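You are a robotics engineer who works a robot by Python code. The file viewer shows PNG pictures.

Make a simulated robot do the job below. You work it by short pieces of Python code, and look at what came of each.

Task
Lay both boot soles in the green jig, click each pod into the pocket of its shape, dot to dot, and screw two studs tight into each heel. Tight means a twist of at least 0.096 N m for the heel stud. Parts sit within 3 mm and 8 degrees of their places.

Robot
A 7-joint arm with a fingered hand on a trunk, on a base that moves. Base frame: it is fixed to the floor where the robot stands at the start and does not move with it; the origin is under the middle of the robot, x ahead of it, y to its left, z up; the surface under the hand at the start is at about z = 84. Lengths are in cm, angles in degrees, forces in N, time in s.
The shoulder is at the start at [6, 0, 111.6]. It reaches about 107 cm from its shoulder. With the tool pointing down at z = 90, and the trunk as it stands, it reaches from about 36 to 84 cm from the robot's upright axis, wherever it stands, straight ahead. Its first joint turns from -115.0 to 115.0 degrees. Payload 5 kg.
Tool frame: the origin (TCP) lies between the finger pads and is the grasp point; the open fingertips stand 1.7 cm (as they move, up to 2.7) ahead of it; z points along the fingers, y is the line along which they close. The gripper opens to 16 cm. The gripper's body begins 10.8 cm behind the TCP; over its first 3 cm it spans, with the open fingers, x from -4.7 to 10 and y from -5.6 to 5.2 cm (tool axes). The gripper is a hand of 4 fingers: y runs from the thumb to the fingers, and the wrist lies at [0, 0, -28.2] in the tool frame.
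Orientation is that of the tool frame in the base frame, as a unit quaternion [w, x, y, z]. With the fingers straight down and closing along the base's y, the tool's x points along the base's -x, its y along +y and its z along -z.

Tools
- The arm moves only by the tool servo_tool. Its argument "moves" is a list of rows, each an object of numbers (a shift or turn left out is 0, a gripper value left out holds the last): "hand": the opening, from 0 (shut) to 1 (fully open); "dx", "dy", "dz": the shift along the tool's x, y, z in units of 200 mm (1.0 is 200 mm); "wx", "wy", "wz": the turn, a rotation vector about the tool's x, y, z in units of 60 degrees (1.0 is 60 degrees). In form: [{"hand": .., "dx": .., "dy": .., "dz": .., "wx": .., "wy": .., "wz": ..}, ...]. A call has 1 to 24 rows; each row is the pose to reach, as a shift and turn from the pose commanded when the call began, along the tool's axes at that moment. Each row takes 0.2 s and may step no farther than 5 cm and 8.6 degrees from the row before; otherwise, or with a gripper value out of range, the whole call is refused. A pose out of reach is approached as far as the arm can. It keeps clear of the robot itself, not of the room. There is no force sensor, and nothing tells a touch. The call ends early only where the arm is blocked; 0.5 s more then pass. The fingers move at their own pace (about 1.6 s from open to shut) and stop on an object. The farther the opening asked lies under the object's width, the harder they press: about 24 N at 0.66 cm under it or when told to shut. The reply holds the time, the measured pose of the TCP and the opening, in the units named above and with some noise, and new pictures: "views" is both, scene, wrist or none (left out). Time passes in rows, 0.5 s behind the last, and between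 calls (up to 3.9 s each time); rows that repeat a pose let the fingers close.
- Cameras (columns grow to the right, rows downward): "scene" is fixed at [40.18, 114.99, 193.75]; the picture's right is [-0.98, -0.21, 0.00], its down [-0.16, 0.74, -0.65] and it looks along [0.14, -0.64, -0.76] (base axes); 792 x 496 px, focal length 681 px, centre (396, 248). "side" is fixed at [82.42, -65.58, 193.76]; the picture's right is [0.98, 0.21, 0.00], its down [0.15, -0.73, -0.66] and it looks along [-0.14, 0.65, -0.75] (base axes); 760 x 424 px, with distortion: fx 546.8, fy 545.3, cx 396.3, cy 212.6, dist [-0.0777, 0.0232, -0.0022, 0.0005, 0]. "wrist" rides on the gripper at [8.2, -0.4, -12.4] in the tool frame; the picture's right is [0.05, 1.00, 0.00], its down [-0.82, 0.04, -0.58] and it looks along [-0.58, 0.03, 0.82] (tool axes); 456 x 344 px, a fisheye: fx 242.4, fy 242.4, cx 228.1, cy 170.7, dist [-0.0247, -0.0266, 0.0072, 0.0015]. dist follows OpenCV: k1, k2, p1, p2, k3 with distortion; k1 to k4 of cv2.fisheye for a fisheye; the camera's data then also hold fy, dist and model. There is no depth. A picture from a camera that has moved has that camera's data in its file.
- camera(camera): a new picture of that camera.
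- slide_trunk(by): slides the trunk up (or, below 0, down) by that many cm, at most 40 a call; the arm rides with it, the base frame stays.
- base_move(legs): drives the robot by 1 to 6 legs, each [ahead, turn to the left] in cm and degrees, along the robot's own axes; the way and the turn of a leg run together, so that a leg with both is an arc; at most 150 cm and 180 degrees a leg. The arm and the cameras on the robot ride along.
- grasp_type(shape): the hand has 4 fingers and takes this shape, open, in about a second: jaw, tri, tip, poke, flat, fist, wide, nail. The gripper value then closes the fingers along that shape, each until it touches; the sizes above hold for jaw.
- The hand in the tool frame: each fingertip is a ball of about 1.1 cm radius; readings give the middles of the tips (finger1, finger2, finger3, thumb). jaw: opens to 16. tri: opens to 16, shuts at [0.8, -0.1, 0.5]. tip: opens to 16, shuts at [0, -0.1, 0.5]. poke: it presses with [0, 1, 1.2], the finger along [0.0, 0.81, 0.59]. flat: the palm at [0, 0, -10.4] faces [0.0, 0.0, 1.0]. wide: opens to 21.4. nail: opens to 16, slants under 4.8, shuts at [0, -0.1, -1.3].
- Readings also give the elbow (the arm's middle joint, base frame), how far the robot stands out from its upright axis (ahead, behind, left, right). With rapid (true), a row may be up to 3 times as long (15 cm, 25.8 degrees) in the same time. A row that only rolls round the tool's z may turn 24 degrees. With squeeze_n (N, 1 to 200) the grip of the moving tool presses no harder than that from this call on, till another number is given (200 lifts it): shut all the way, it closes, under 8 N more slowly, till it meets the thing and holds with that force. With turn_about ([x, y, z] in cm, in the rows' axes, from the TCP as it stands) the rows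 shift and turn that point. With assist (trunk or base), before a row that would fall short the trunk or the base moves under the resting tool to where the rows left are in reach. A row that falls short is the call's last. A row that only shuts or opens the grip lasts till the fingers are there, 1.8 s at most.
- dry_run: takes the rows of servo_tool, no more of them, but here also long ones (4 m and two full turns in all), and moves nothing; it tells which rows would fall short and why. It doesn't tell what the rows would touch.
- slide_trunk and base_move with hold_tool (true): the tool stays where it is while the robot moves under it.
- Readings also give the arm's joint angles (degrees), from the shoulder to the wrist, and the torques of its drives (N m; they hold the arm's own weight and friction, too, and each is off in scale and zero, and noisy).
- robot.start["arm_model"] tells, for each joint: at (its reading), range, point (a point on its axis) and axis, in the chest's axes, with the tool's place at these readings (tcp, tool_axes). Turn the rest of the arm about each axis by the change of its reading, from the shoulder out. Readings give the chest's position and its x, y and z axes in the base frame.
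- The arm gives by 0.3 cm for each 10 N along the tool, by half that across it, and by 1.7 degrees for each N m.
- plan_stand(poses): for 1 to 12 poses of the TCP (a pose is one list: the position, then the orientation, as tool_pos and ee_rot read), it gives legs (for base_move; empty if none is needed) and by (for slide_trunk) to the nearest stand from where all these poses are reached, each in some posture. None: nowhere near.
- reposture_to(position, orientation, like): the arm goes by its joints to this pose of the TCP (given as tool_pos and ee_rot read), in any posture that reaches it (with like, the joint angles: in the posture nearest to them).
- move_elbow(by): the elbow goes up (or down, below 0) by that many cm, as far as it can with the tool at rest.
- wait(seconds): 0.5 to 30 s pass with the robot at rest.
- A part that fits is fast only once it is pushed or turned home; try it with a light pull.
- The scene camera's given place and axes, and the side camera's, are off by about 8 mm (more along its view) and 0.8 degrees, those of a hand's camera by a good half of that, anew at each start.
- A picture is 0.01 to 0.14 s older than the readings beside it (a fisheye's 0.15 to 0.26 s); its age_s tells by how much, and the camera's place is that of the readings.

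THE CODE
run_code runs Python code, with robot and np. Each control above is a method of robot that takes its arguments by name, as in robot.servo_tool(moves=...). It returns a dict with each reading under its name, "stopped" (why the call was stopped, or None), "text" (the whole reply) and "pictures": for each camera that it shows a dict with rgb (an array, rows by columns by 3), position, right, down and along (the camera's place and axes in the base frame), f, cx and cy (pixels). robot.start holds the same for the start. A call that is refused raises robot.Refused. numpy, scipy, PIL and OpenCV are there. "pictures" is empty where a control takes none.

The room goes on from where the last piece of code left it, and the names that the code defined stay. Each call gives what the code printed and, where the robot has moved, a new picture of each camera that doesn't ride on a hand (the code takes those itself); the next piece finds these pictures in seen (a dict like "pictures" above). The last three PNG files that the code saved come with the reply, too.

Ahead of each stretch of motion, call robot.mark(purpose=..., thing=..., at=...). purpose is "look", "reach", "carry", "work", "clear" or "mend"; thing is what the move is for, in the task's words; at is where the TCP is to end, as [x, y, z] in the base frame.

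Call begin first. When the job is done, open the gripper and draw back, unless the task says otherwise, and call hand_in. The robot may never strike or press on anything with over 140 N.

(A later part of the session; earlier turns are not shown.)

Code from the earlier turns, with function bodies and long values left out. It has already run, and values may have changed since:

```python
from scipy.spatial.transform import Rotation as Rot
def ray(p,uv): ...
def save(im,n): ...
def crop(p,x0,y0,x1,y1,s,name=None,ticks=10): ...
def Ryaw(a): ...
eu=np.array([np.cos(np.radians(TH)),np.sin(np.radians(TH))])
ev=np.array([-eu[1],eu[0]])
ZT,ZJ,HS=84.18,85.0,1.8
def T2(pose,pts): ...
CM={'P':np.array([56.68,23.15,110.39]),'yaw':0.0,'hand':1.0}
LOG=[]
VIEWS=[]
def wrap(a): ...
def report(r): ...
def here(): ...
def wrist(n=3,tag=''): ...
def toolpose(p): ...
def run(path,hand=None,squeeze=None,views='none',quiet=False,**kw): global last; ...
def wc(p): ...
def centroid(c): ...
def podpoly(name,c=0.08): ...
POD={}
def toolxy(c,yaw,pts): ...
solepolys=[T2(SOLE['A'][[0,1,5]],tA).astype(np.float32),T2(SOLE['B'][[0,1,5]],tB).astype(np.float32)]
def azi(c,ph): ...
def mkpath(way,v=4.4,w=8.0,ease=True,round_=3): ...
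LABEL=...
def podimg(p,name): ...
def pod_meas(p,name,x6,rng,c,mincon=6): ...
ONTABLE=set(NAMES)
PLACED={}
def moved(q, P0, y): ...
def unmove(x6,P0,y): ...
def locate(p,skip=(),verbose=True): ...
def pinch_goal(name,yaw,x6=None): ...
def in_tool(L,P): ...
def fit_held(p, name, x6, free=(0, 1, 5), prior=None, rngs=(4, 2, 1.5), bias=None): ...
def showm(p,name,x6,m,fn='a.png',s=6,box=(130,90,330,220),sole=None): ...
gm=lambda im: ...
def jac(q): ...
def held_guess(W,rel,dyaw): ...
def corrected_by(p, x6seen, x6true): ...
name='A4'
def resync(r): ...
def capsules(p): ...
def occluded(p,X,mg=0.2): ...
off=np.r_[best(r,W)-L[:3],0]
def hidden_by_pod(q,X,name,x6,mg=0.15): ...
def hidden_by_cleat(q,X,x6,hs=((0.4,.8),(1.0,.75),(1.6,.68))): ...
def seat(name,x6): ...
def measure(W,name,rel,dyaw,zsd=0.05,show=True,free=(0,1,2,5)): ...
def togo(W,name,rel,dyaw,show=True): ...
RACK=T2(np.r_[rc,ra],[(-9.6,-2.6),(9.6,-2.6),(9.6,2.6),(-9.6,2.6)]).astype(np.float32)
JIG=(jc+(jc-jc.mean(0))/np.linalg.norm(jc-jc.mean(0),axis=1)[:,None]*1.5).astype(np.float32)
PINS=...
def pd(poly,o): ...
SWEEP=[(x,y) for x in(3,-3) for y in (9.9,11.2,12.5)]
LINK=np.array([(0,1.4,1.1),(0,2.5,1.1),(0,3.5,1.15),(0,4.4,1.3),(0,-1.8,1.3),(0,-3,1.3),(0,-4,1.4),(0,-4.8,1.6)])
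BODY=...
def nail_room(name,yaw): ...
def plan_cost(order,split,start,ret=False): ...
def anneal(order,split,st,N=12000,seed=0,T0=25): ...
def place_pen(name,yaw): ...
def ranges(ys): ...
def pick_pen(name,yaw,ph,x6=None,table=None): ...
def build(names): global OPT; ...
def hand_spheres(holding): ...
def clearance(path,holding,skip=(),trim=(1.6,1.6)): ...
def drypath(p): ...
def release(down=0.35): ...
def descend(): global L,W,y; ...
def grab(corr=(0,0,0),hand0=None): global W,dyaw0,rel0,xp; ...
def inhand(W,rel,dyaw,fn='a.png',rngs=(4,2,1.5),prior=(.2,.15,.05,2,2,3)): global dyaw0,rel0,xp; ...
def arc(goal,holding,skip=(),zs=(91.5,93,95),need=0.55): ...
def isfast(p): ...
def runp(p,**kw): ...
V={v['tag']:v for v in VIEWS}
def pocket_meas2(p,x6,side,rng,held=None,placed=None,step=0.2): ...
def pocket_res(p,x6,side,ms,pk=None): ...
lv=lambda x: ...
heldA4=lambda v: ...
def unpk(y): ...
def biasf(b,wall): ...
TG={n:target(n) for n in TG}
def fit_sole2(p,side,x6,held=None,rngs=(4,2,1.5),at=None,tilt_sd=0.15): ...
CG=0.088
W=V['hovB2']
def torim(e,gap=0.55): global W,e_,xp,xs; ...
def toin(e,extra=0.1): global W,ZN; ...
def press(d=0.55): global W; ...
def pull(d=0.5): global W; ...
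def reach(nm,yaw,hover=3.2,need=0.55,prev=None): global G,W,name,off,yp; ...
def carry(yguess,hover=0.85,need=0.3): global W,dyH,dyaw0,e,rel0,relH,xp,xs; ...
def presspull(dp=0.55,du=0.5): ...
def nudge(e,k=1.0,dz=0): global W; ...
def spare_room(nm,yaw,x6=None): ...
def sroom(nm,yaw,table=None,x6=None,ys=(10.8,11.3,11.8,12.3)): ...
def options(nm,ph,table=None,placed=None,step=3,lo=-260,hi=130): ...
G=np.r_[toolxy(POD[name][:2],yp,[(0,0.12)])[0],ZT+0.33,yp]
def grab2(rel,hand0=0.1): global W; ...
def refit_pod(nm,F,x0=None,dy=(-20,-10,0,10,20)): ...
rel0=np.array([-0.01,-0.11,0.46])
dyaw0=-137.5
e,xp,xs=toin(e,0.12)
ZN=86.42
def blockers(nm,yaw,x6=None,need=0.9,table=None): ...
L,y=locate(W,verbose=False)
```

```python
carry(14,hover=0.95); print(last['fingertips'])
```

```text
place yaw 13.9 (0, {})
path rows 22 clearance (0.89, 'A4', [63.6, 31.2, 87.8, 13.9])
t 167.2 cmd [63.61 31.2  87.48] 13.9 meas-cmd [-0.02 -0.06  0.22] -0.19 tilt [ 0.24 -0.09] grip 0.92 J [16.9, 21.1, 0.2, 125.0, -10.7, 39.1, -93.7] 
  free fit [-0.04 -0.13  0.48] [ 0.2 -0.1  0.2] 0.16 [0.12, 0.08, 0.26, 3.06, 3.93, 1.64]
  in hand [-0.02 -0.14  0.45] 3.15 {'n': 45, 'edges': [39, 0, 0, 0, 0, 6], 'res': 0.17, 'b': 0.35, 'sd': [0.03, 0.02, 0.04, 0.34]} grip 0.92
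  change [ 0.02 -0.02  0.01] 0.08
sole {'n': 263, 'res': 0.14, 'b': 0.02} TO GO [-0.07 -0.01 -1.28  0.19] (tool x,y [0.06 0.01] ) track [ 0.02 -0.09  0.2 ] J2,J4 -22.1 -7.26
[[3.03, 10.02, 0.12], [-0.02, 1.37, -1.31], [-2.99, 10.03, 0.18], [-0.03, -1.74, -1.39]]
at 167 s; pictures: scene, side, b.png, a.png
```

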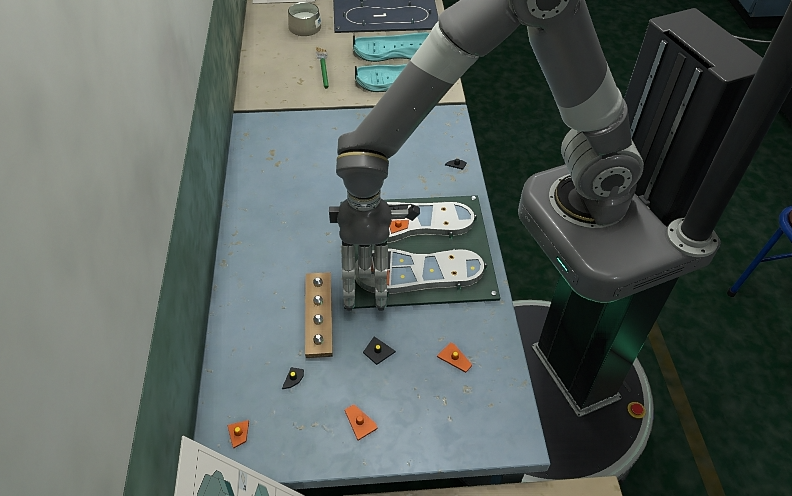

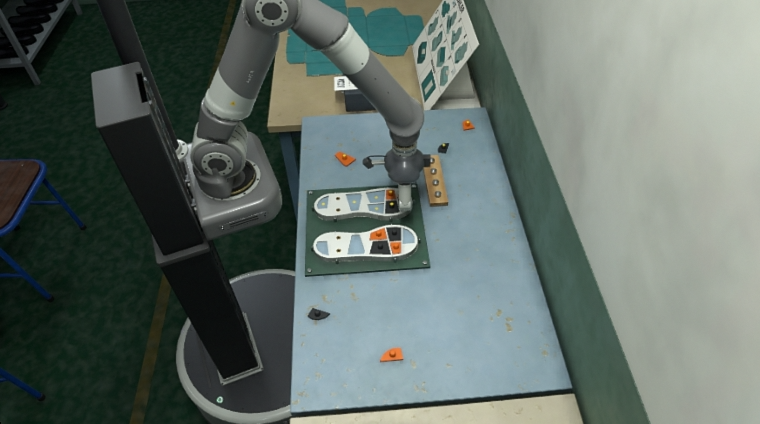

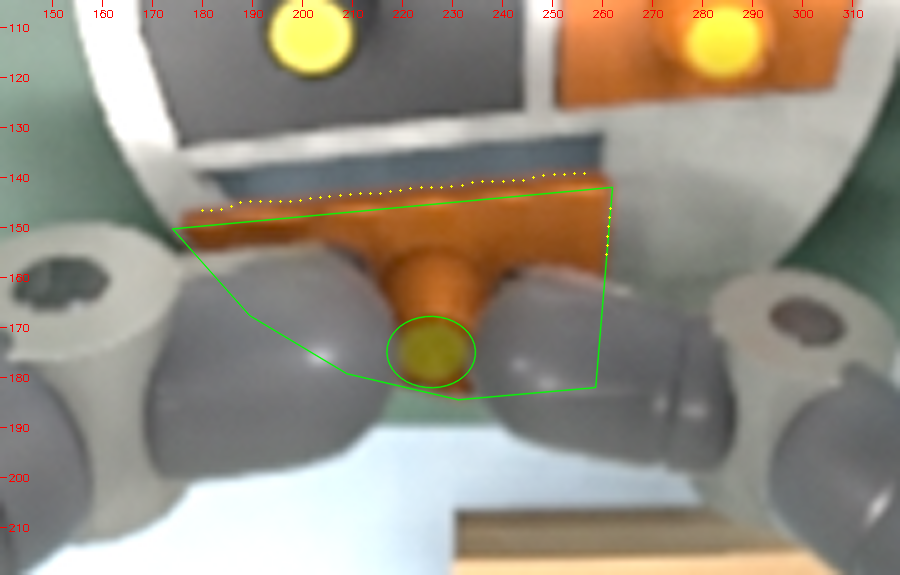

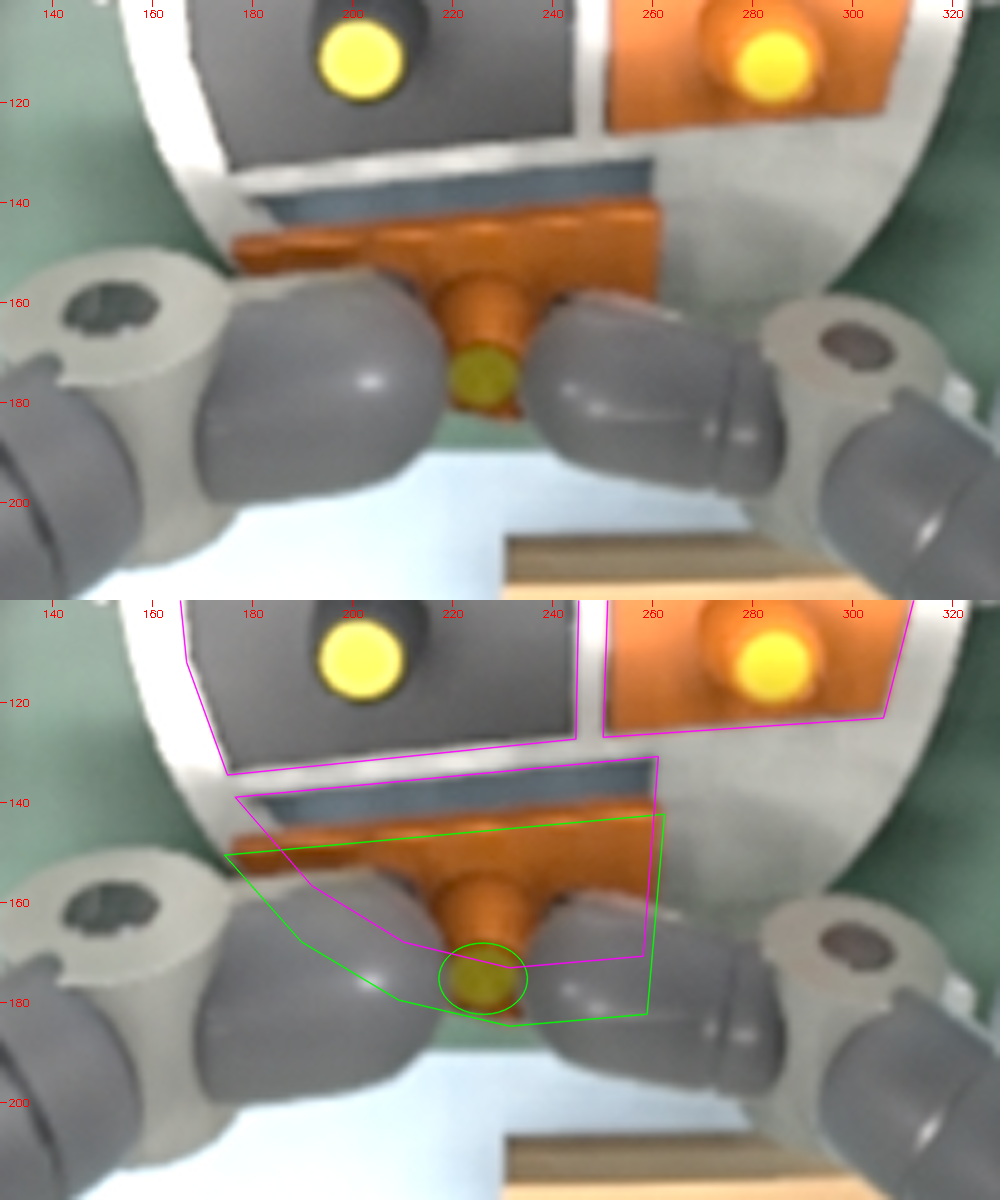

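```python
e,xp,xs=torim(e,gap=0.62)
```

```text
t 167.9 cmd [63.54 31.19 86.83] 14.0 meas-cmd [-0.03  0.1  -0.09] 0.09 tilt [ 0.26 -0.2 ] grip 0.92 J [16.8, 22.0, 0.4, 125.3, -10.5, 37.8, -93.4] 
sole {'n': 238, 'res': 0.14, 'b': 0.02} TO GO [ 0.07 -0.15 -0.42 -0.19] (tool x,y [-0.03 -0.17] ) track [-0.05  0.09 -0.02] J2,J4 -21.85 -6.88
at 168 s; pictures: scene, side, a.png
```

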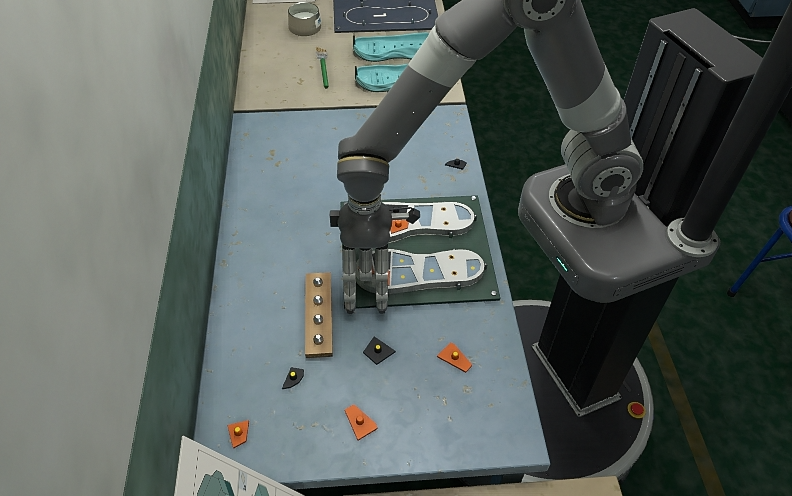

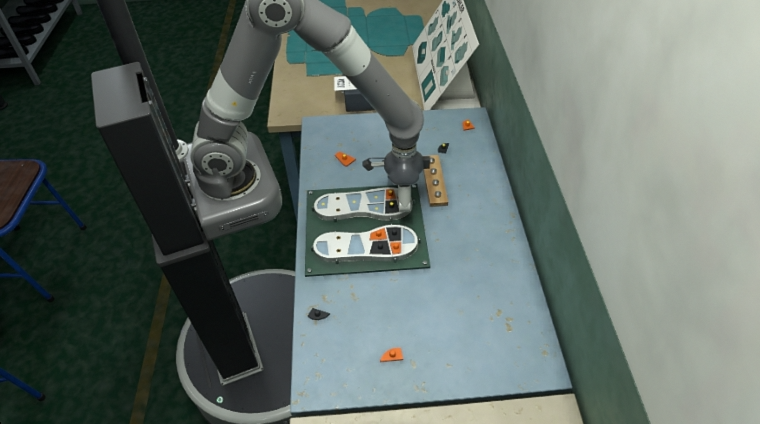

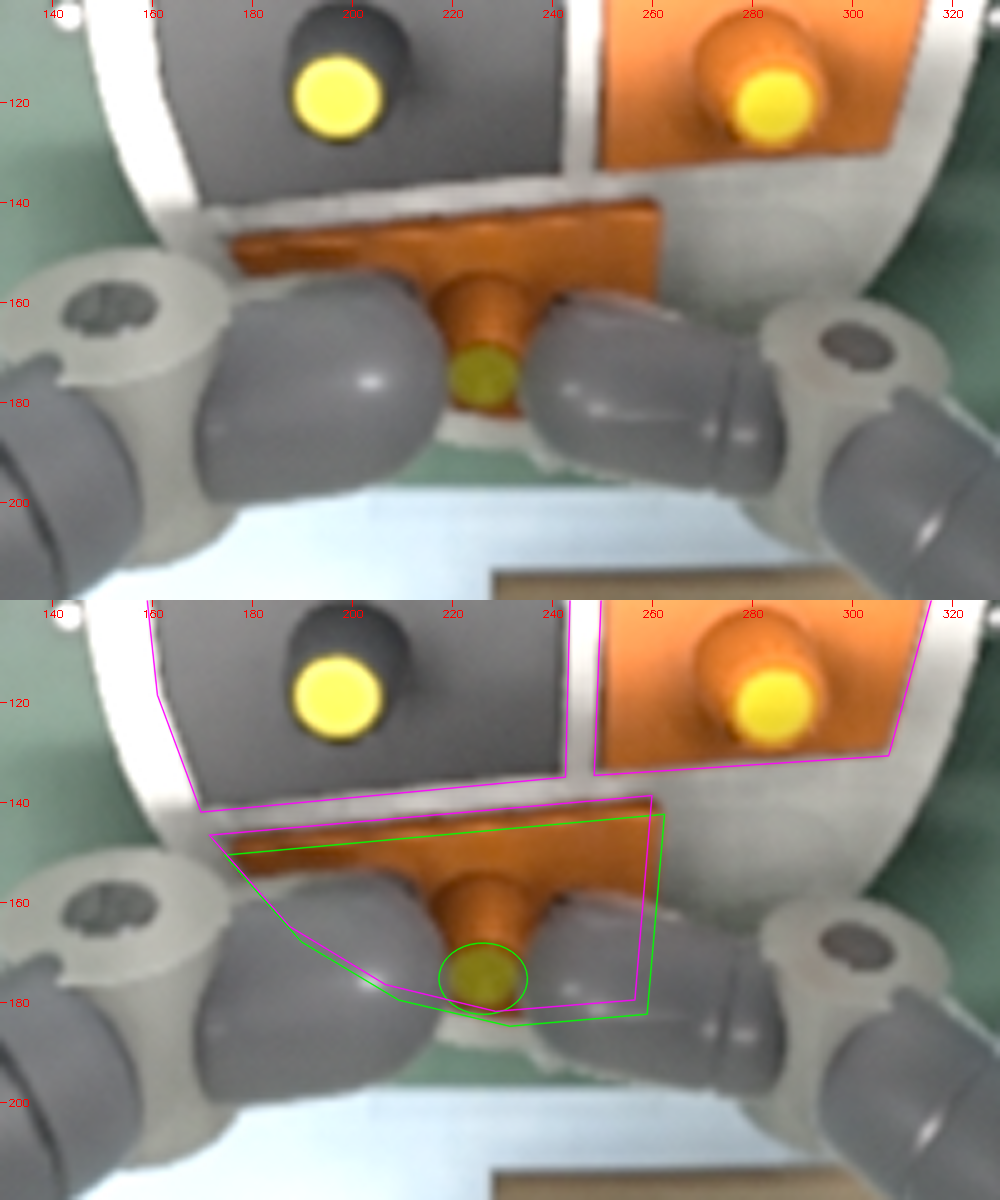

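```python
e,xp,xs=nudge(e,1.15,0.05)
```

```text
t 168.4 cmd [63.62 31.01 86.88] 13.9 meas-cmd [0.01 0.04 0.02] 0.23 tilt [ 0.26 -0.2 ] grip 0.92 J [17.1, 21.9, 0.4, 125.3, -10.5, 37.9, -93.8] 
sole {'n': 261, 'res': 0.13, 'b': -0.0} TO GO [-0.02  0.   -0.31  0.09] (tool x,y [0.02 0.01] ) track [-0.07  0.03  0.05] J2,J4 -21.91 -7.34
at 168 s; pictures: scene, side, a.png
```

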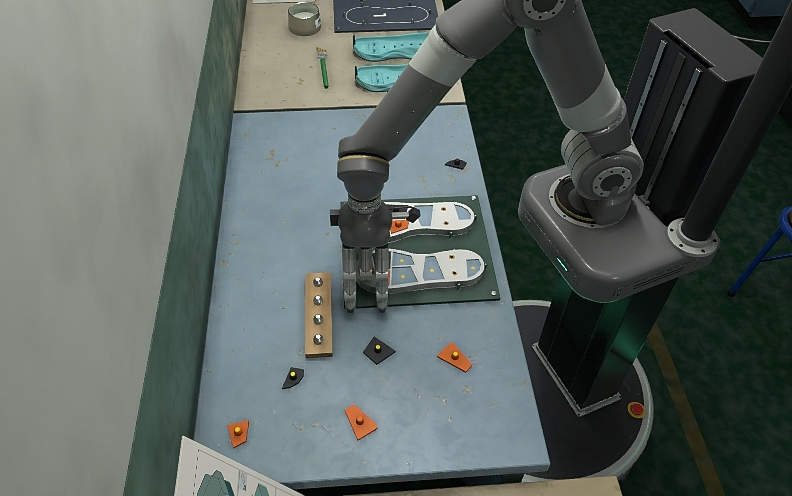

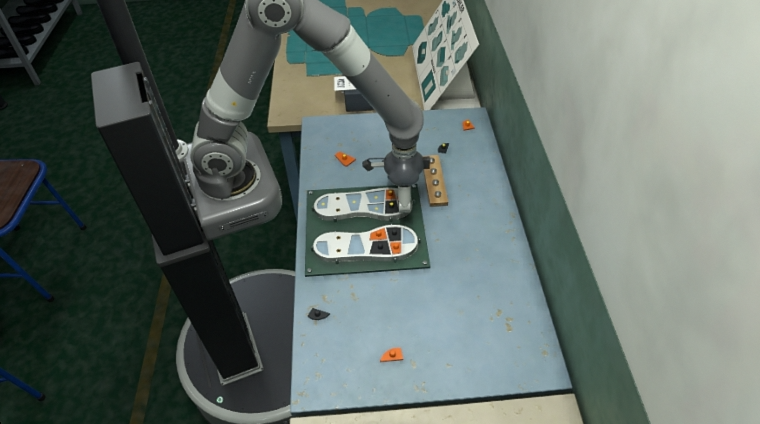

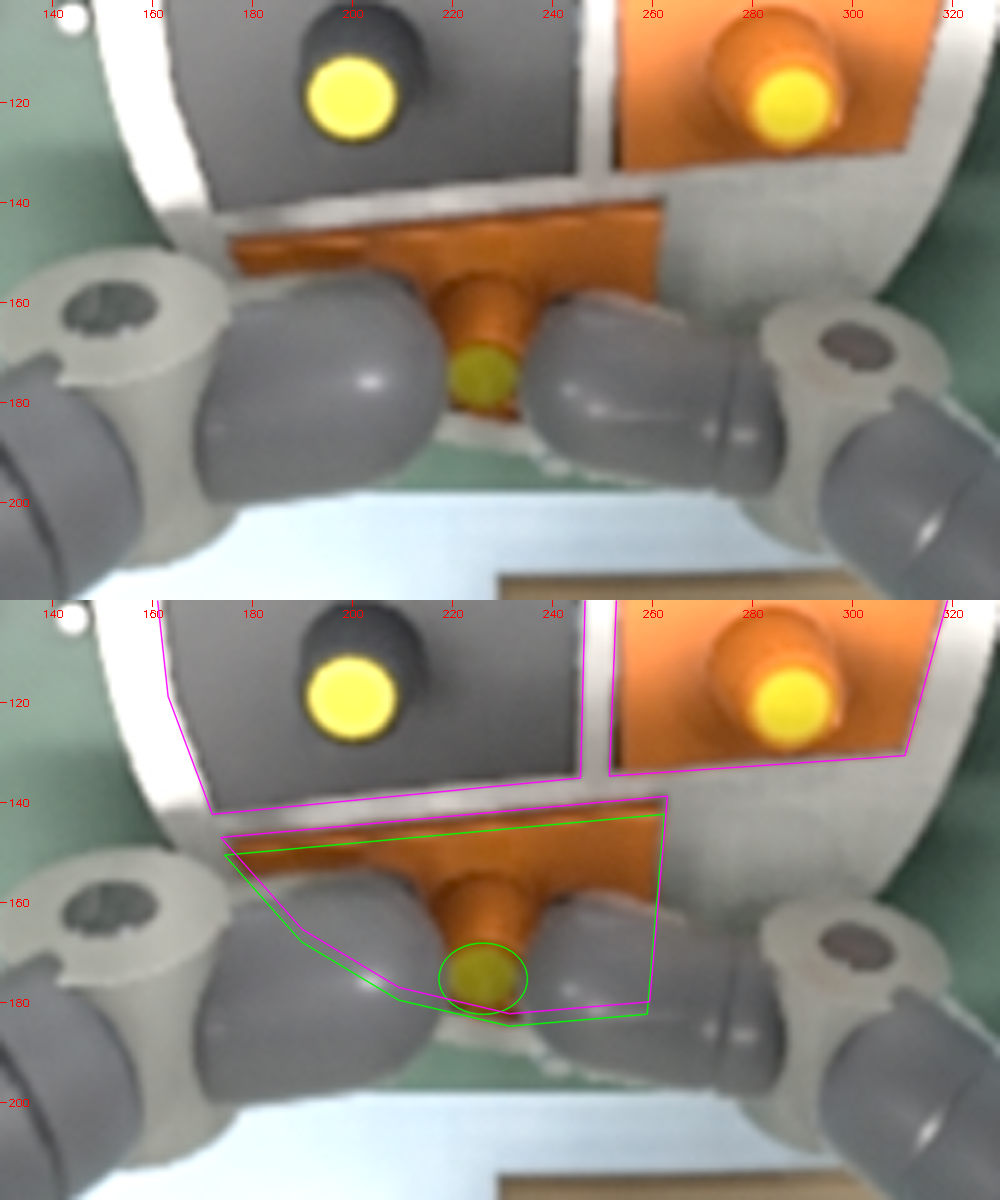

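```python
def press(d=0.55):
    global W
    robot.mark(purpose='work',thing=LABEL[name],at=list(np.r_[CM['P'][:2],ZN]))
    h=here(); t=h.copy(); t[2]=ZN-d; n=max(2,int(np.ceil((h[2]-t[2])/0.28))); r=run([h+(t-h)*k/n for k in range(1,n+1)]); W=wrist(2,'press'+name); return togo(W,name,rel0,dyaw0,show=False)
ZN=86.45; presspull(0.6,0.5)
```

```text
t 169.5 cmd [63.62 31.01 85.85] 13.9 meas-cmd [-0.03  0.06  0.54] 0.1 tilt [ 0.37 -0.19] grip 1.18 J [17.0, 22.7, 0.4, 125.3, -10.3, 36.8, -93.2] 
sole {'n': 259, 'res': 0.15, 'b': 0.04} TO GO [-0.08 -0.04  0.15 -0.3 ] (tool x,y [ 0.09 -0.02] ) track [0.   0.04 0.53] J2,J4 -15.79 -4.86
t 170.4 cmd [63.62 31.01 86.95] 13.9 meas-cmd [-0.    0.01  0.01] 0.23 tilt [ 0.26 -0.2 ] grip 0.93 J [17.2, 21.9, 0.5, 125.3, -10.6, 37.9, -93.7] 
sole {'n': 258, 'res': 0.14, 'b': 0.03} TO GO [-0.07 -0.02 -0.07 -0.42] (tool x,y [ 0.07 -0.  ] ) track [-0.05  0.07 -0.04] J2,J4 -22.45 -7.67
sole at pocket moved by [-0.16  0.14  0.38]
pod edges vs seat (px): [ 2.4  -0.45]  vs in-hand: [ 0.76 -0.35]
at 170 s; pictures: scene, side, a.png
```

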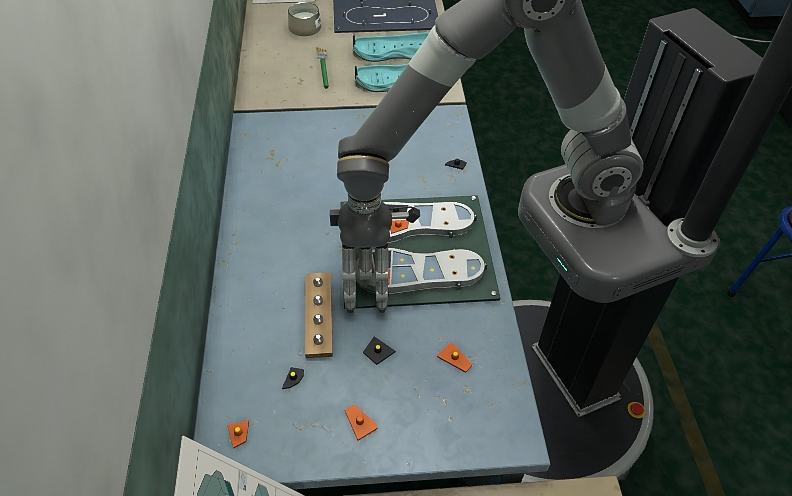

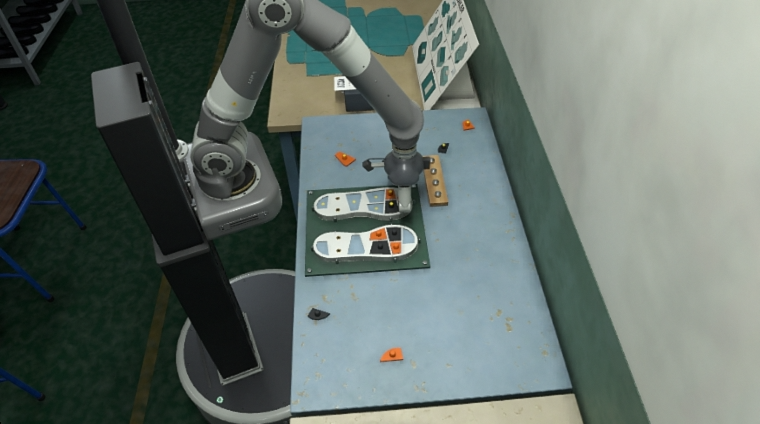

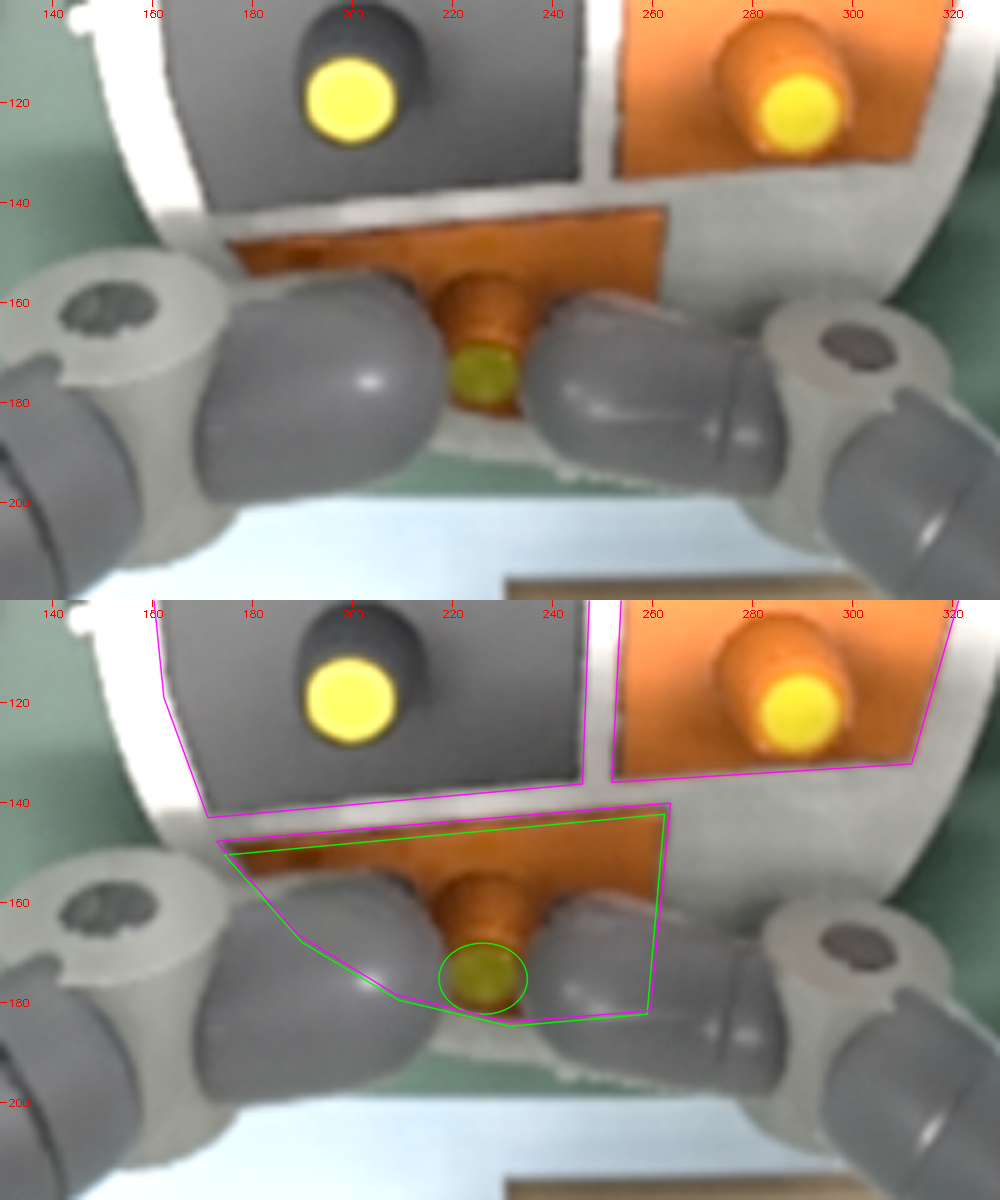

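```python
PLACED[name]=True
c=POD['A2'][:2]; print('u,v',c@eu,c@ev,azi(c,0)); print(BODY,LINK)
for y_ in list(range(60,130,3))+list(range(-230,-100,6)):
    q=toolxy(c,y_,BODY[:,:2]); wall=101.8-np.max(q@eu+BODY[:,2]); post=np.min(np.where(q@eu>74,55-(q@ev+BODY[:,2]),9))
    if wall>-0.5 and post>-0.5: print(y_,'wall',round(wall,2),'poster',round(post,2),'nail',round(nail_room('A2',y_),2),sroom('A2',y_),'place',round(wrap(y_+TG['A2'][3]-POD['A2'][5])))
print('place')
for q in range(-250,80,6):
    pl=place_pen('A2',q)
    if pl is None: continue
    mg={k:round(float(v),2) for k,v in pl[1].items()}
    if all(v>-0.3 for k,v in mg.items() if k in PLACED): print(q,pl[0],mg)
```

```text
u,v 93.43119780122487 44.36776347438851 (np.float64(44.82091320905007), np.float64(74.89892771870268))
[[ 3.   12.5   1.2 ]
 [-3.   12.5   1.2 ]
 [ 8.5   0.    2.3 ]
 [ 1.2  -7.7   0.45]
 [-1.2  -7.7   0.45]
 [-3.   -3.    2.4 ]
 [-3.    3.5   2.4 ]
 [ 0.    0.    5.5 ]
 [ 0.    6.5   1.6 ]] [[ 0.    1.4   1.1 ]
 [ 0.    2.5   1.1 ]
 [ 0.    3.5   1.15]
 [ 0.    4.4   1.3 ]
 [ 0.   -1.8   1.3 ]
 [ 0.   -3.    1.3 ]
 [ 0.   -4.    1.4 ]
 [ 0.   -4.8   1.6 ]]
72 wall 0.92 poster -0.19 nail 1.9 (9, None) place 146
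75 wall 0.75 poster 0.26 nail 1.85 (9, None) place 149
78 wall 0.6 poster 0.75 nail 1.75 (9, None) place 152
81 wall 0.47 poster 1.26 nail 1.7 (9, None) place 155
84 wall 0.36 poster 1.79 nail 1.65 (9, None) place 158
87 wall 0.27 poster 2.34 nail 1.6 (9, None) place 161
90 wall 0.2 poster 2.91 nail 1.6 (8.81, 'AH') place 164
93 wall 0.16 poster 3.5 nail 1.55 (8.25, 'AH') place 167
96 wall 0.13 poster 4.1 nail 1.5 (7.69, 'AH') place 170
99 wall 0.13 poster 4.72 nail 1.5 (7.12, 'AH') place 173
102 wall 0.14 poster 4.94 nail 1.5 (6.54, 'AH') place 176
105 wall 0.18 poster 5.11 nail 1.5 (5.97, 'AH') place 179
108 wall 0.2 poster 5.13 nail 1.5 (5.38, 'AH') place -178
111 wall 0.15 poster 5.03 nail 1.55 (4.8, 'AH') place -175
114 wall 0.13 poster 4.89 nail 1.55 (4.21, 'AH') place -172
117 wall 0.13 poster 4.76 nail 1.5 (3.63, 'AH') place -169
120 wall 0.15 poster 4.63 nail 1.5 (3.04, 'AH') place -166
123 wall 0.19 poster 4.52 nail 1.45 (2.46, 'AH') place -163
126 wall 0.25 poster 4.42 nail 1.5 (1.89, 'AH') place -160
129 wall 0.33 poster 4.33 nail 1.5 (1.33, 'AH') place -157
-230 wall 0.36 poster 4.3 nail 1.5 (1.13, 'AH') place -156
-224 wall 0.6 poster 4.15 nail 1.55 (-0.06, 'AH') place -150
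-218 wall 0.92 poster 4.05 nail 1.65 (-0.6, 'AH') place -144
-212 wall 0.49 poster 4.0 nail 1.75 (0.66, 'AH') place -138
-206 wall -0.15 poster 3.73 nail 1.9 (1.96, 'AH') place -132
place
-226 210 {'A3': 0.1, 'A4': 0.01}
-190 150 {'A1': -0.2, 'A3': -0.25, 'B2': 0.25}
-166 150 {'A1': -1.79, 'BM': 0.33, 'B1': 0.52, 'B3': 0.35, 'B4': -0.05}
-136 150 {'A1': 0.12, 'B2': 0.1, 'B3': -0.04, 'BT': -0.49}
-112 150 {'AM': -0.04, 'B4': 0.09, 'BT': -1.16}
-106 150 {'AM': -0.31, 'A4': 0.41, 'BT': 0.19}
-100 150 {'AM': -0.4, 'A4': 0.04}
-52 210 {'A4': -0.18}
-46 210 {'A3': 0.58, 'A4': 0.2}
-40 210 {'A3': 0.21, 'A4': 0.57}
-34 150 {'A3': -0.08}
-28 150 {'A3': -0.23}
-22 150 {'A3': -0.21}
-16 150 {'A1': 0.42, 'A3': -0.03}
-10 150 {'A1': -0.01, 'A3': 0.28}
-4 0 {'A1': -0.44}
2 0 {'A1': -0.88}
8 0 {'A1': -1.3}
14 0 {'A1': -1.6}
20 0 {'A1': -1.38}
26 0 {'A1': -0.97}
32 0 {'A1': -0.54}
38 0 {'A1': -0.1}
44 150 {'A1': 0.33}
50 150 {}
56 150 {}
62 150 {}
68 150 {'AM': 0.57}
74 150 {'AM': 0.37, 'A4': 0.24}
at 170 s; pictures: none, as the robot has not moved
```

```python
def spot_ok(c,y1,y2):
    tab=[m for m in ONTABLE if m!='A2']; polys=[T2(np.r_[POD[m][:2],POD[m][5]],podpoly(m,CG)).astype(np.float32) for m in tab]
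    az,rr=azi(c,0)
    if not(36<rr<70) or y1-az>55: return -9
    pts=[(x,y) for x in(3,-3) for y in(7,8.5,10,11.3,12.5)]+[(0,0),(0,3),(0,5),(0,-3),(0,-5.5)]
    w=9
    for y_ in np.linspace(y1,y2,13):
        q=toolxy(c,y_,pts)
        w=min(w,min(pd(p,o) for p in polys+[RACK,JIG] for o in q)-1.1, 101.8-np.max(q@eu)-1.2, np.min(np.where(q@eu>74,55-q@ev-1.2,9)))
    return w
res_=[]
for x in np.arange(42,86,2.):
    for y in np.arange(38,72,2.):
        c=np.array([x,y])
        if c@ev>48 or c@eu<52: continue
        for y1 in (60,80,100):
            w=spot_ok(c,y1,y1-122)
            if w>0.6: res_.append((round(np.linalg.norm(c-POD['A2'][:2])+np.linalg.norm(c-TG['A2'][:2]),1),x,y,y1,round(w,1),round(c@eu),round(c@ev)))
res_.sort(); print(res_[:25])
```

```text
[(np.float64(64.7), np.float64(46.0), np.float64(58.0), 100, 0.8, 61, 42), (np.float64(65.9), np.float64(46.0), np.float64(60.0), 100, 1.6, 62, 44), (np.float64(66.2), np.float64(44.0), np.float64(56.0), 100, 1.0, 58, 41), (np.float64(67.3), np.float64(44.0), np.float64(58.0), 100, 2.6, 59, 43), (np.float64(67.3), np.float64(46.0), np.float64(62.0), 100, 1.1, 62, 46), (np.float64(68.5), np.float64(44.0), np.float64(60.0), 100, 3.3, 60, 45), (np.float64(68.8), np.float64(46.0), np.float64(64.0), 100, 0.9, 63, 48), (np.float64(69.9), np.float64(44.0), np.float64(62.0), 80, 1.9, 60, 46), (np.float64(69.9), np.float64(44.0), np.float64(62.0), 100, 3.0, 60, 46), (np.float64(70.1), np.float64(42.0), np.float64(58.0), 80, 0.7, 57, 43), (np.float64(70.1), np.float64(42.0), np.float64(58.0), 100, 2.3, 57, 43), (np.float64(71.3), np.float64(42.0), np.float64(60.0), 80, 2.0, 58, 45), (np.float64(71.3), np.float64(42.0), np.float64(60.0), 100, 4.3, 58, 45), (np.float64(72.6), np.float64(42.0), np.float64(62.0), 80, 3.4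, 58, 47), (np.float64(72.6), np.float64(42.0), np.float64(62.0), 100, 5.0, 58, 47)]
at 170 s; pictures: none, as the robot has not moved
```

```python
def end_room(c,y_):
    tab=[m for m in ONTABLE if m!='A2']; polys=[T2(np.r_[POD[m][:2],POD[m][5]],podpoly(m,CG)).astype(np.float32) for m in tab]
    q=toolxy(c,y_,[(x,y) for x in(3,-3) for y in(8.5,10,11.3,12.5)]+[(0,0),(2,0),(-2,0),(0,3),(0,5),(0,-3),(0,-5.5)])
    return min(min(pd(p,o) for p in polys+[RACK,JIG] for o in q)-1.1, 101.8-np.max(q@eu)-1.2, np.min(np.where(q@eu>74,55-q@ev-1.2,9)))
res_=[]
for x in np.arange(50,80,1.):
    for y in np.arange(38,70,1.):
        c=np.array([x,y]); az,rr=azi(c,0)
        if c@ev>48: continue
        for y1 in (70,80,90,100):
            if y1-az>55: continue
            w=end_room(c,y1)
            if w<1: continue
            for qp in (32,26,20):
                y2=y1-(wrap(16.95-qp)-(-56.6-78)); w2=end_room(c,y2)
                if w2>1: res_.append((round(float(np.linalg.norm(c-POD['A2'][:2])+np.linalg.norm(c-TG['A2'][:2])),1),int(x),int(y),y1,round(y2),qp,round(w,1),round(w2,1)))
res_.sort(); 
for o in res_[:30]: print(o)
for q in range(-4,40,4):
    cc=TG['A2'][:2]; sw=toolxy(cc,q,SWEEP); lk=toolxy(cc,q,LINK[:,:2])
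    print(q,'sole',round(min(pd(p,o) for p in solepolys for o in sw),1),'pins',np.min(np.linalg.norm(PINS[None]-sw[:,None],axis=2)).round(1),{m:round(float(np.min(np.linalg.norm(lk-TG[m][:2],axis=1)-LINK[:,2])-0.55),2) for m in('A3','A4','B2','B4')},'nail',round(nail_room('A2',q+wrap(POD['A2'][5]-16.95)),2))
```

```text
(51.2, 58, 56, 70, -50, 32, 1.3, 1.4)
(51.2, 58, 56, 80, -52, 20, 1.2, 1.1)
(51.2, 58, 56, 80, -46, 26, 1.2, 1.3)
(52.0, 57, 56, 70, -50, 32, 1.4, 1.2)
(52.0, 57, 56, 80, -52, 20, 1.5, 1.4)
(52.8, 56, 56, 70, -56, 26, 1.9, 1.0)
-4 sole 1.6 pins 3.1 {'A3': 0.66, 'A4': 2.13, 'B2': 3.1, 'B4': 5.44} nail 1.5
0 sole 1.8 pins 2.7 {'A3': 0.94, 'A4': 2.22, 'B2': 2.89, 'B4': 5.12} nail 1.5
4 sole 2.1 pins 2.4 {'A3': 1.23, 'A4': 2.32, 'B2': 2.73, 'B4': 4.82} nail 1.55
8 sole 2.3 pins 2.2 {'A3': 1.53, 'A4': 2.42, 'B2': 2.59, 'B4': 4.54} nail 1.55
12 sole 2.6 pins 2.2 {'A3': 1.84, 'A4': 2.51, 'B2': 2.51, 'B4': 4.27} nail 1.5
16 sole 2.8 pins 2.4 {'A3': 2.14, 'A4': 2.54, 'B2': 2.47, 'B4': 4.03} nail 1.45
20 sole 3.0 pins 2.7 {'A3': 2.45, 'A4': 2.42, 'B2': 2.47, 'B4': 3.81} nail 1.5
24 sole 3.1 pins 3.1 {'A3': 2.76, 'A4': 2.3, 'B2': 2.53, 'B4': 3.63} nail 1.5
28 sole 2.8 pins 3.6 {'A3': 3.06, 'A4': 2.18, 'B2': 2.62, 'B4': 3.48} nail 1.55
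32 sole 2.5 pins 4.1 {'A3': 3.36, 'A4': 2.06, 'B2': 2.77, 'B4': 3.36} nail 1.6
36 sole 2.1 pins 4.6 {'A3': 3.63, 'A4': 1.93, 'B2': 2.94, 'B4': 3.29} nail 1.65
at 170 s; pictures: none, as the robot has not moved
```

```python
release(0.45); reach('A2',79,need=0.45)
```

```text
path rows 14 clearance (0.96, 'poster', [76.3, 69.8, 87.4, 79.0])
t 175.4 cmd [76.26 69.77 87.4 ] 79.0 meas-cmd [-0.16 -0.12  0.02] -0.12 tilt [-0.09 -0.07] grip 1.85 J [-3.3, 64.5, 14.0, 45.7, -37.8, 84.4, -143.4] 
locate [('BM', 57), ('A2', 99)] [ 0.02 -0.05 -0.31  0.01 -0.01 -0.1   0.15  0.  ] sd [0.02 0.03 0.04]
off [-0.07  0.09  0.23  0.  ] goal-L [ 0.04  0.19 -2.97  0.19]
at 175 s; pictures: scene, side, b.png
```

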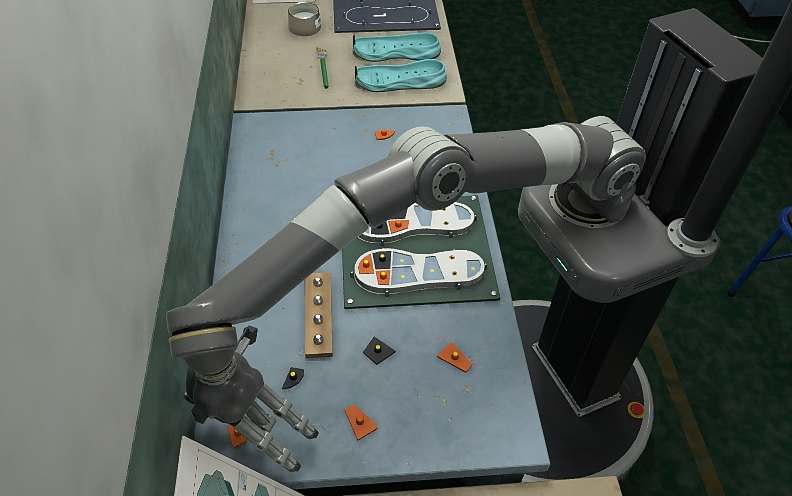

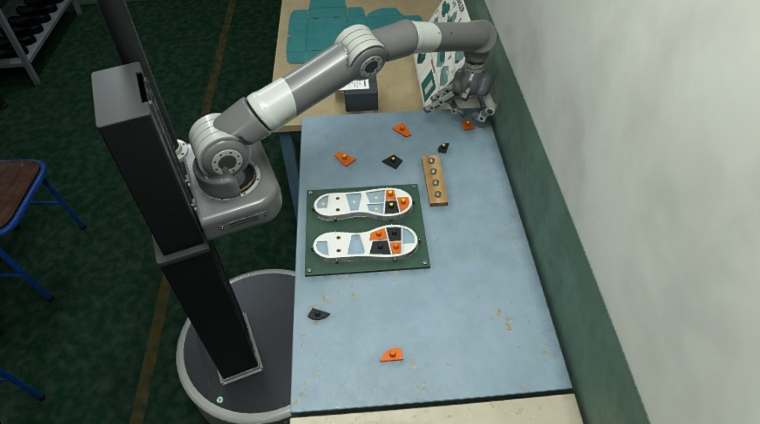

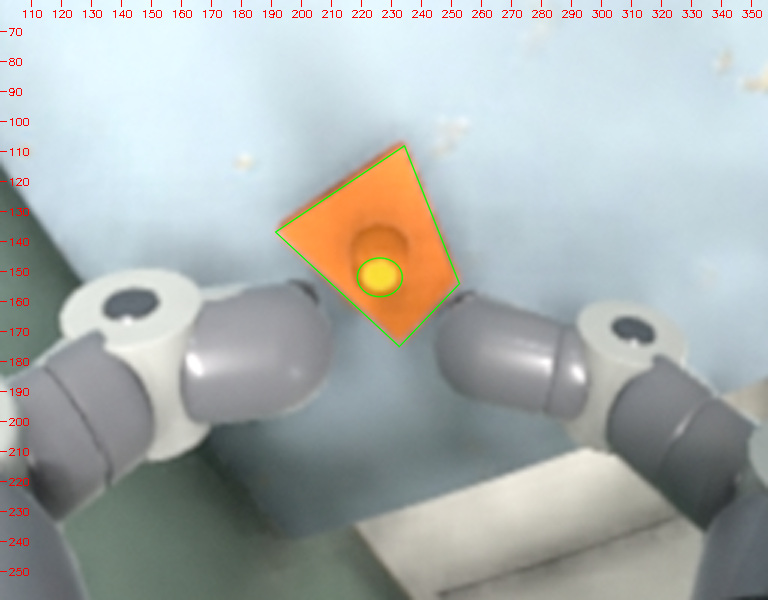

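```python
L,y=locate(W,verbose=False); off[:2]=(off[:2]+(G-L)[:2])/2; off[2]=0.08; rel=descend()
def dotrel(W,z=0.35):
    # cleat axis in the tool frame from the yellow dot
    P,R=toolpose(W); q=wc(W); im=W['rgb'].astype(float); s=(np.minimum(im[...,0],im[...,1]*1.0)-im[...,2])/(im.sum(2)+30)-np.abs(im[...,0]-im[...,1])/(im.sum(2)+30)
    sub=s[160:195,205:248]; m=np.clip(sub-0.5*sub.max(),0,None); m=np.minimum(m,0.5*m.max()); yy,xx=np.mgrid[160:195,205:248]; uv=np.array([(xx*m).sum(),(yy*m).sum()])/m.sum()
    d=R.T@ray(q,uv); o=R.T@(q['position']-P); t=(z-1.62-o[2])/d[2]; return np.r_[(o+d*t)[:2],z],uv
print(dotrel(W), dotrel(V['liftA3'] if 'liftA3' in V else W))
for p in VIEWS:
    if p['tag'] in('liftA3','liftAT','atAT','atA3'): print(p['tag'],dotrel(p,0.44))
```

```text
t 176.6 cmd [76.24 69.91 84.28] 79.0 meas-cmd [-0.01  0.04 -0.07] -0.12 tilt [-0.09 -0.07] grip 1.85 J [-3.5, 67.2, 14.1, 45.0, -37.4, 81.9, -142.1] 
locate [('A2', 66)] [ 0.13 -0.25 -0.    0.    0.   -0.05  0.32  0.  ] sd [0.02 0.07 0.12]
pod in tool [ 0.05 -0.18  0.51] tips [0.04, 1.95, -1.27] [-0.04, -2.19, -1.38] J2 -40.01
(array([ 0.21, -0.19,  0.35]), array([224.97, 172.95])) (array([0.99, 0.33, 0.35]), array([235.29, 161.58]))
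atA3 (array([ 0.95, -0.09,  0.44]), array([227.43, 160.92]))
liftA3 (array([0.93, 0.34, 0.44]), array([235.29, 161.58]))
atA3 (array([0.24, 0.02, 0.44]), array([228.83, 171.74]))
liftA3 (array([-0.05, -0.11,  0.44]), array([226.19, 175.9 ]))
atAT (array([-0.01, -0.12,  0.44]), array([226.  , 175.28]))
liftAT (array([ 0.05, -0.1 ,  0.44]), array([226.56, 174.41]))
at 177 s; pictures: scene, side, a.png
```

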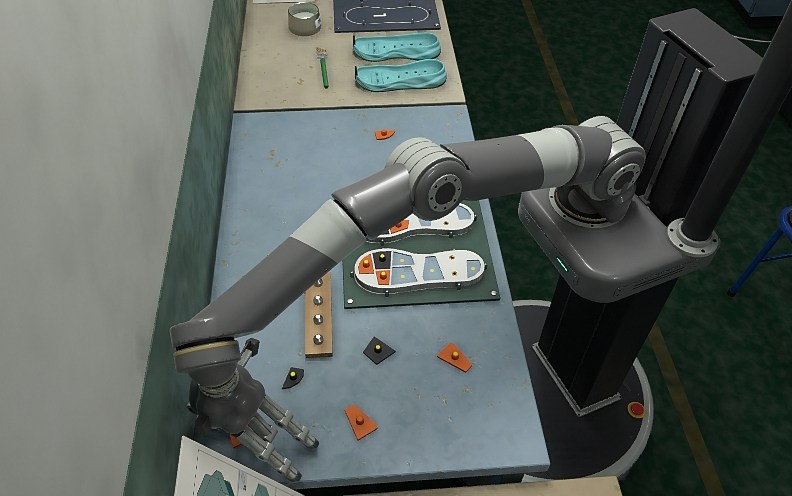

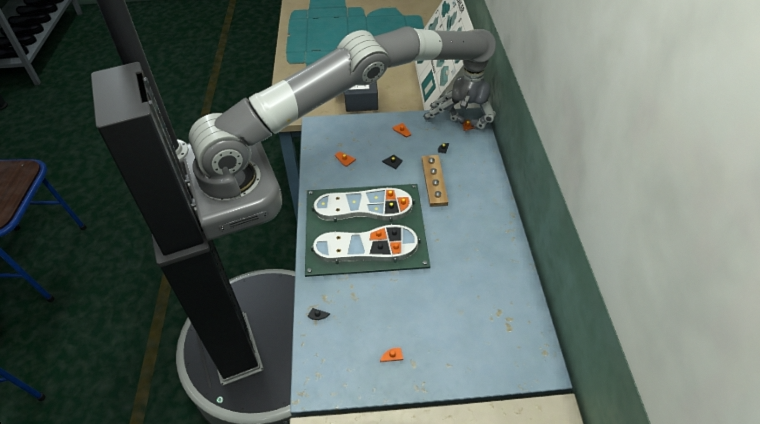

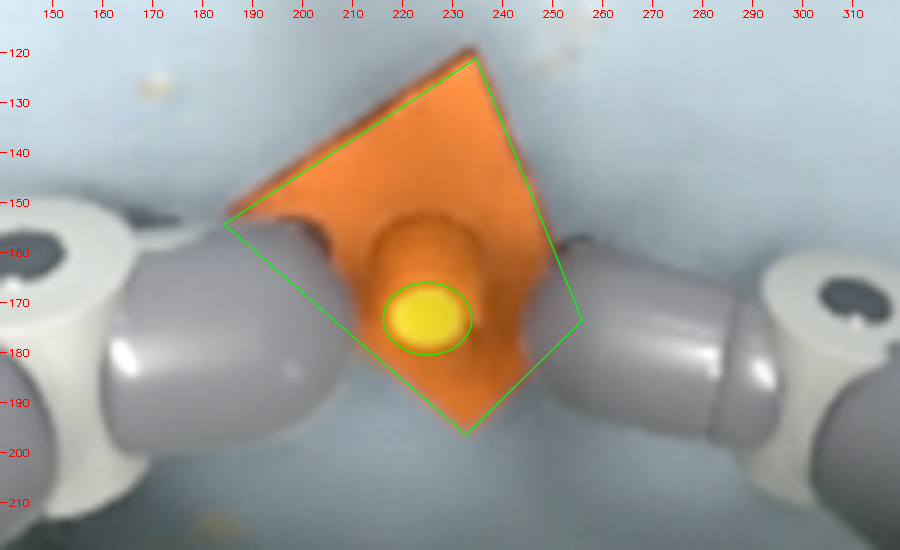

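```python
grab2(np.array([0.07,-0.17,0.47]))
```

```text
t 178.6 cmd [76.27 69.84 86.73] 79.0 meas-cmd [-0.05 -0.04  0.  ] -0.12 tilt [-0.09 -0.07] grip 0.92 J [-3.4, 65.1, 13.9, 45.4, -37.7, 83.9, -143.1] 
[[2.94, 10.08, 0.19], [-0.01, 1.51, -1.37], [-3.04, 10.28, 0.07], [-0.02, -1.66, -1.52]]
  free fit [-0.06 -0.16  0.45] [ 1.2 -1.5  0.5] 0.08 [0.02, 0.12, 0.21, 1.99, 2.48, 0.54]
  in hand [-0.07 -0.14  0.45] -134.68 {'n': 53, 'edges': [2, 19, 25, 7], 'res': 0.12, 'b': 0.25, 'sd': [0.01, 0.03, 0.05, 0.44]} grip 0.92
at 179 s; pictures: scene, side, a.png
```

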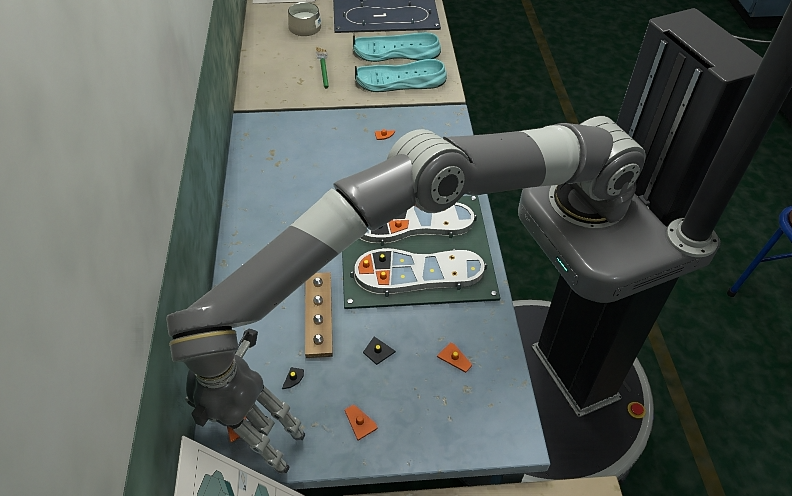

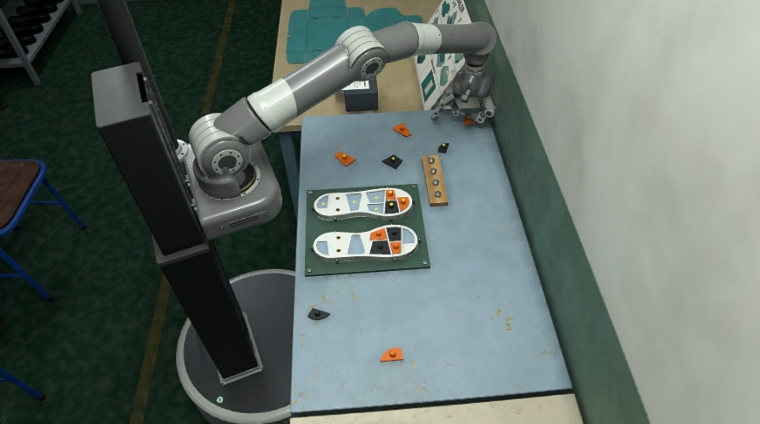

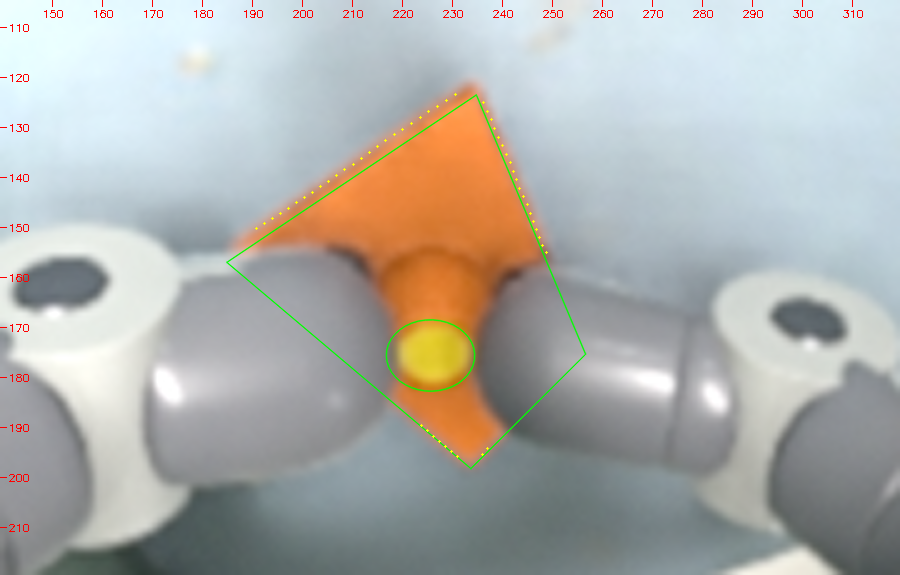

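```python
def run_tilt(path,tilts,hands,**kw):
    global last
    Rc=CM.get('R'); Rc=Ryaw(CM['yaw']) if Rc is None else Rc; rows=[]
    for q,a,h in zip(path,tilts,hands):
        R=Ryaw(q[3])@Rot.from_euler('x',a,degrees=True).as_matrix(); d=Rc.T@(q[:3]-CM['P'])/20; w=np.degrees(Rot.from_matrix(Rc.T@R).as_rotvec())/60
        rows.append(dict(dx=float(d[0]),dy=float(d[1]),dz=float(d[2]),wx=float(w[0]),wy=float(w[1]),wz=float(w[2]),hand=float(h)))
    r=robot.servo_tool(moves=rows,views='none',**kw); CM.update(P=np.array(q[:3]),yaw=float(q[3]),hand=float(h),R=R if abs(a)>1e-6 else None); last=r
    LOG.append((CM['P'].copy(),CM['yaw'],{k:v for k,v in r.items() if k!='pictures'})); report(r)
    if r['stopped'] or 'short' in r['text']: print(r['text']); raise RuntimeError('stopped')
    return r
S=np.array([57.5,56.]); y1=72.; y2=y1-(wrap(16.95-31)-dyaw0); print(y2,end_room(S,y1),end_room(S,y2))
Gs=np.r_[np.r_[S,0]-Ryaw(y1)@[rel0[0],rel0[1],0],y1]; Gs[2]=84.40
p=mkpath([np.r_[CM['P'][:2]-[0.8,0.8],88.8,79],np.r_[Gs[:2],89.0,y1],Gs+[0,0,0.9,0]]); p=np.vstack([p,Gs+[0,0,.45,0],Gs+[0,0,.15,0],Gs])
ONTABLE.discard('A2'); cl=clearance(p[:-3],True,skip=['A2']); print(len(p),cl); assert cl[0]>0.4 and drypath(p)
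robot.mark(purpose='carry',thing=LABEL[name],at=list(Gs[:3]))
r=run_tilt(p,-5.5*np.clip(np.linspace(-0.3,1.4,len(p)),0,1),[0]*len(p))
W=wrist(3,'downA2'); L,y=locate(W,skip=['A2']); print('table below TCP',(L[2]-ZT).round(2),'J2',r['joint torques'][1],r['fingertips'])
save(crop(gm(W['rgb']),140,105,320,220,5),'a.png')
```

```text
-48.63188547922479 1.2846221282912715 1.47927295392491
13 (0.9, 'poster', [76.3, 69.8, 86.7, 79.0])
t 181.5 cmd [57.34 55.98 84.4 ] 72.0 meas-cmd [0.09 0.08 0.07] 0.09 tilt [-5.16  1.63] grip 0.92 J [4.7, 36.7, 18.5, 106.5, -21.8, 47.6, -120.5] 
locate [('AM', 15), ('BM', 119), ('A1', 104)] [ 0.08 -0.07 -0.08  0.38 -0.22 -0.05 -0.35 -0.06] sd [0.01 0.01 0.03]
table below TCP 0.52 J2 -27.71 [[2.94, 10.08, 0.19], [-0.01, 1.51, -1.37], [-2.97, 10.03, 0.16], [-0.02, -1.66, -1.52]]
at 181 s; pictures: scene, side, a.png
```

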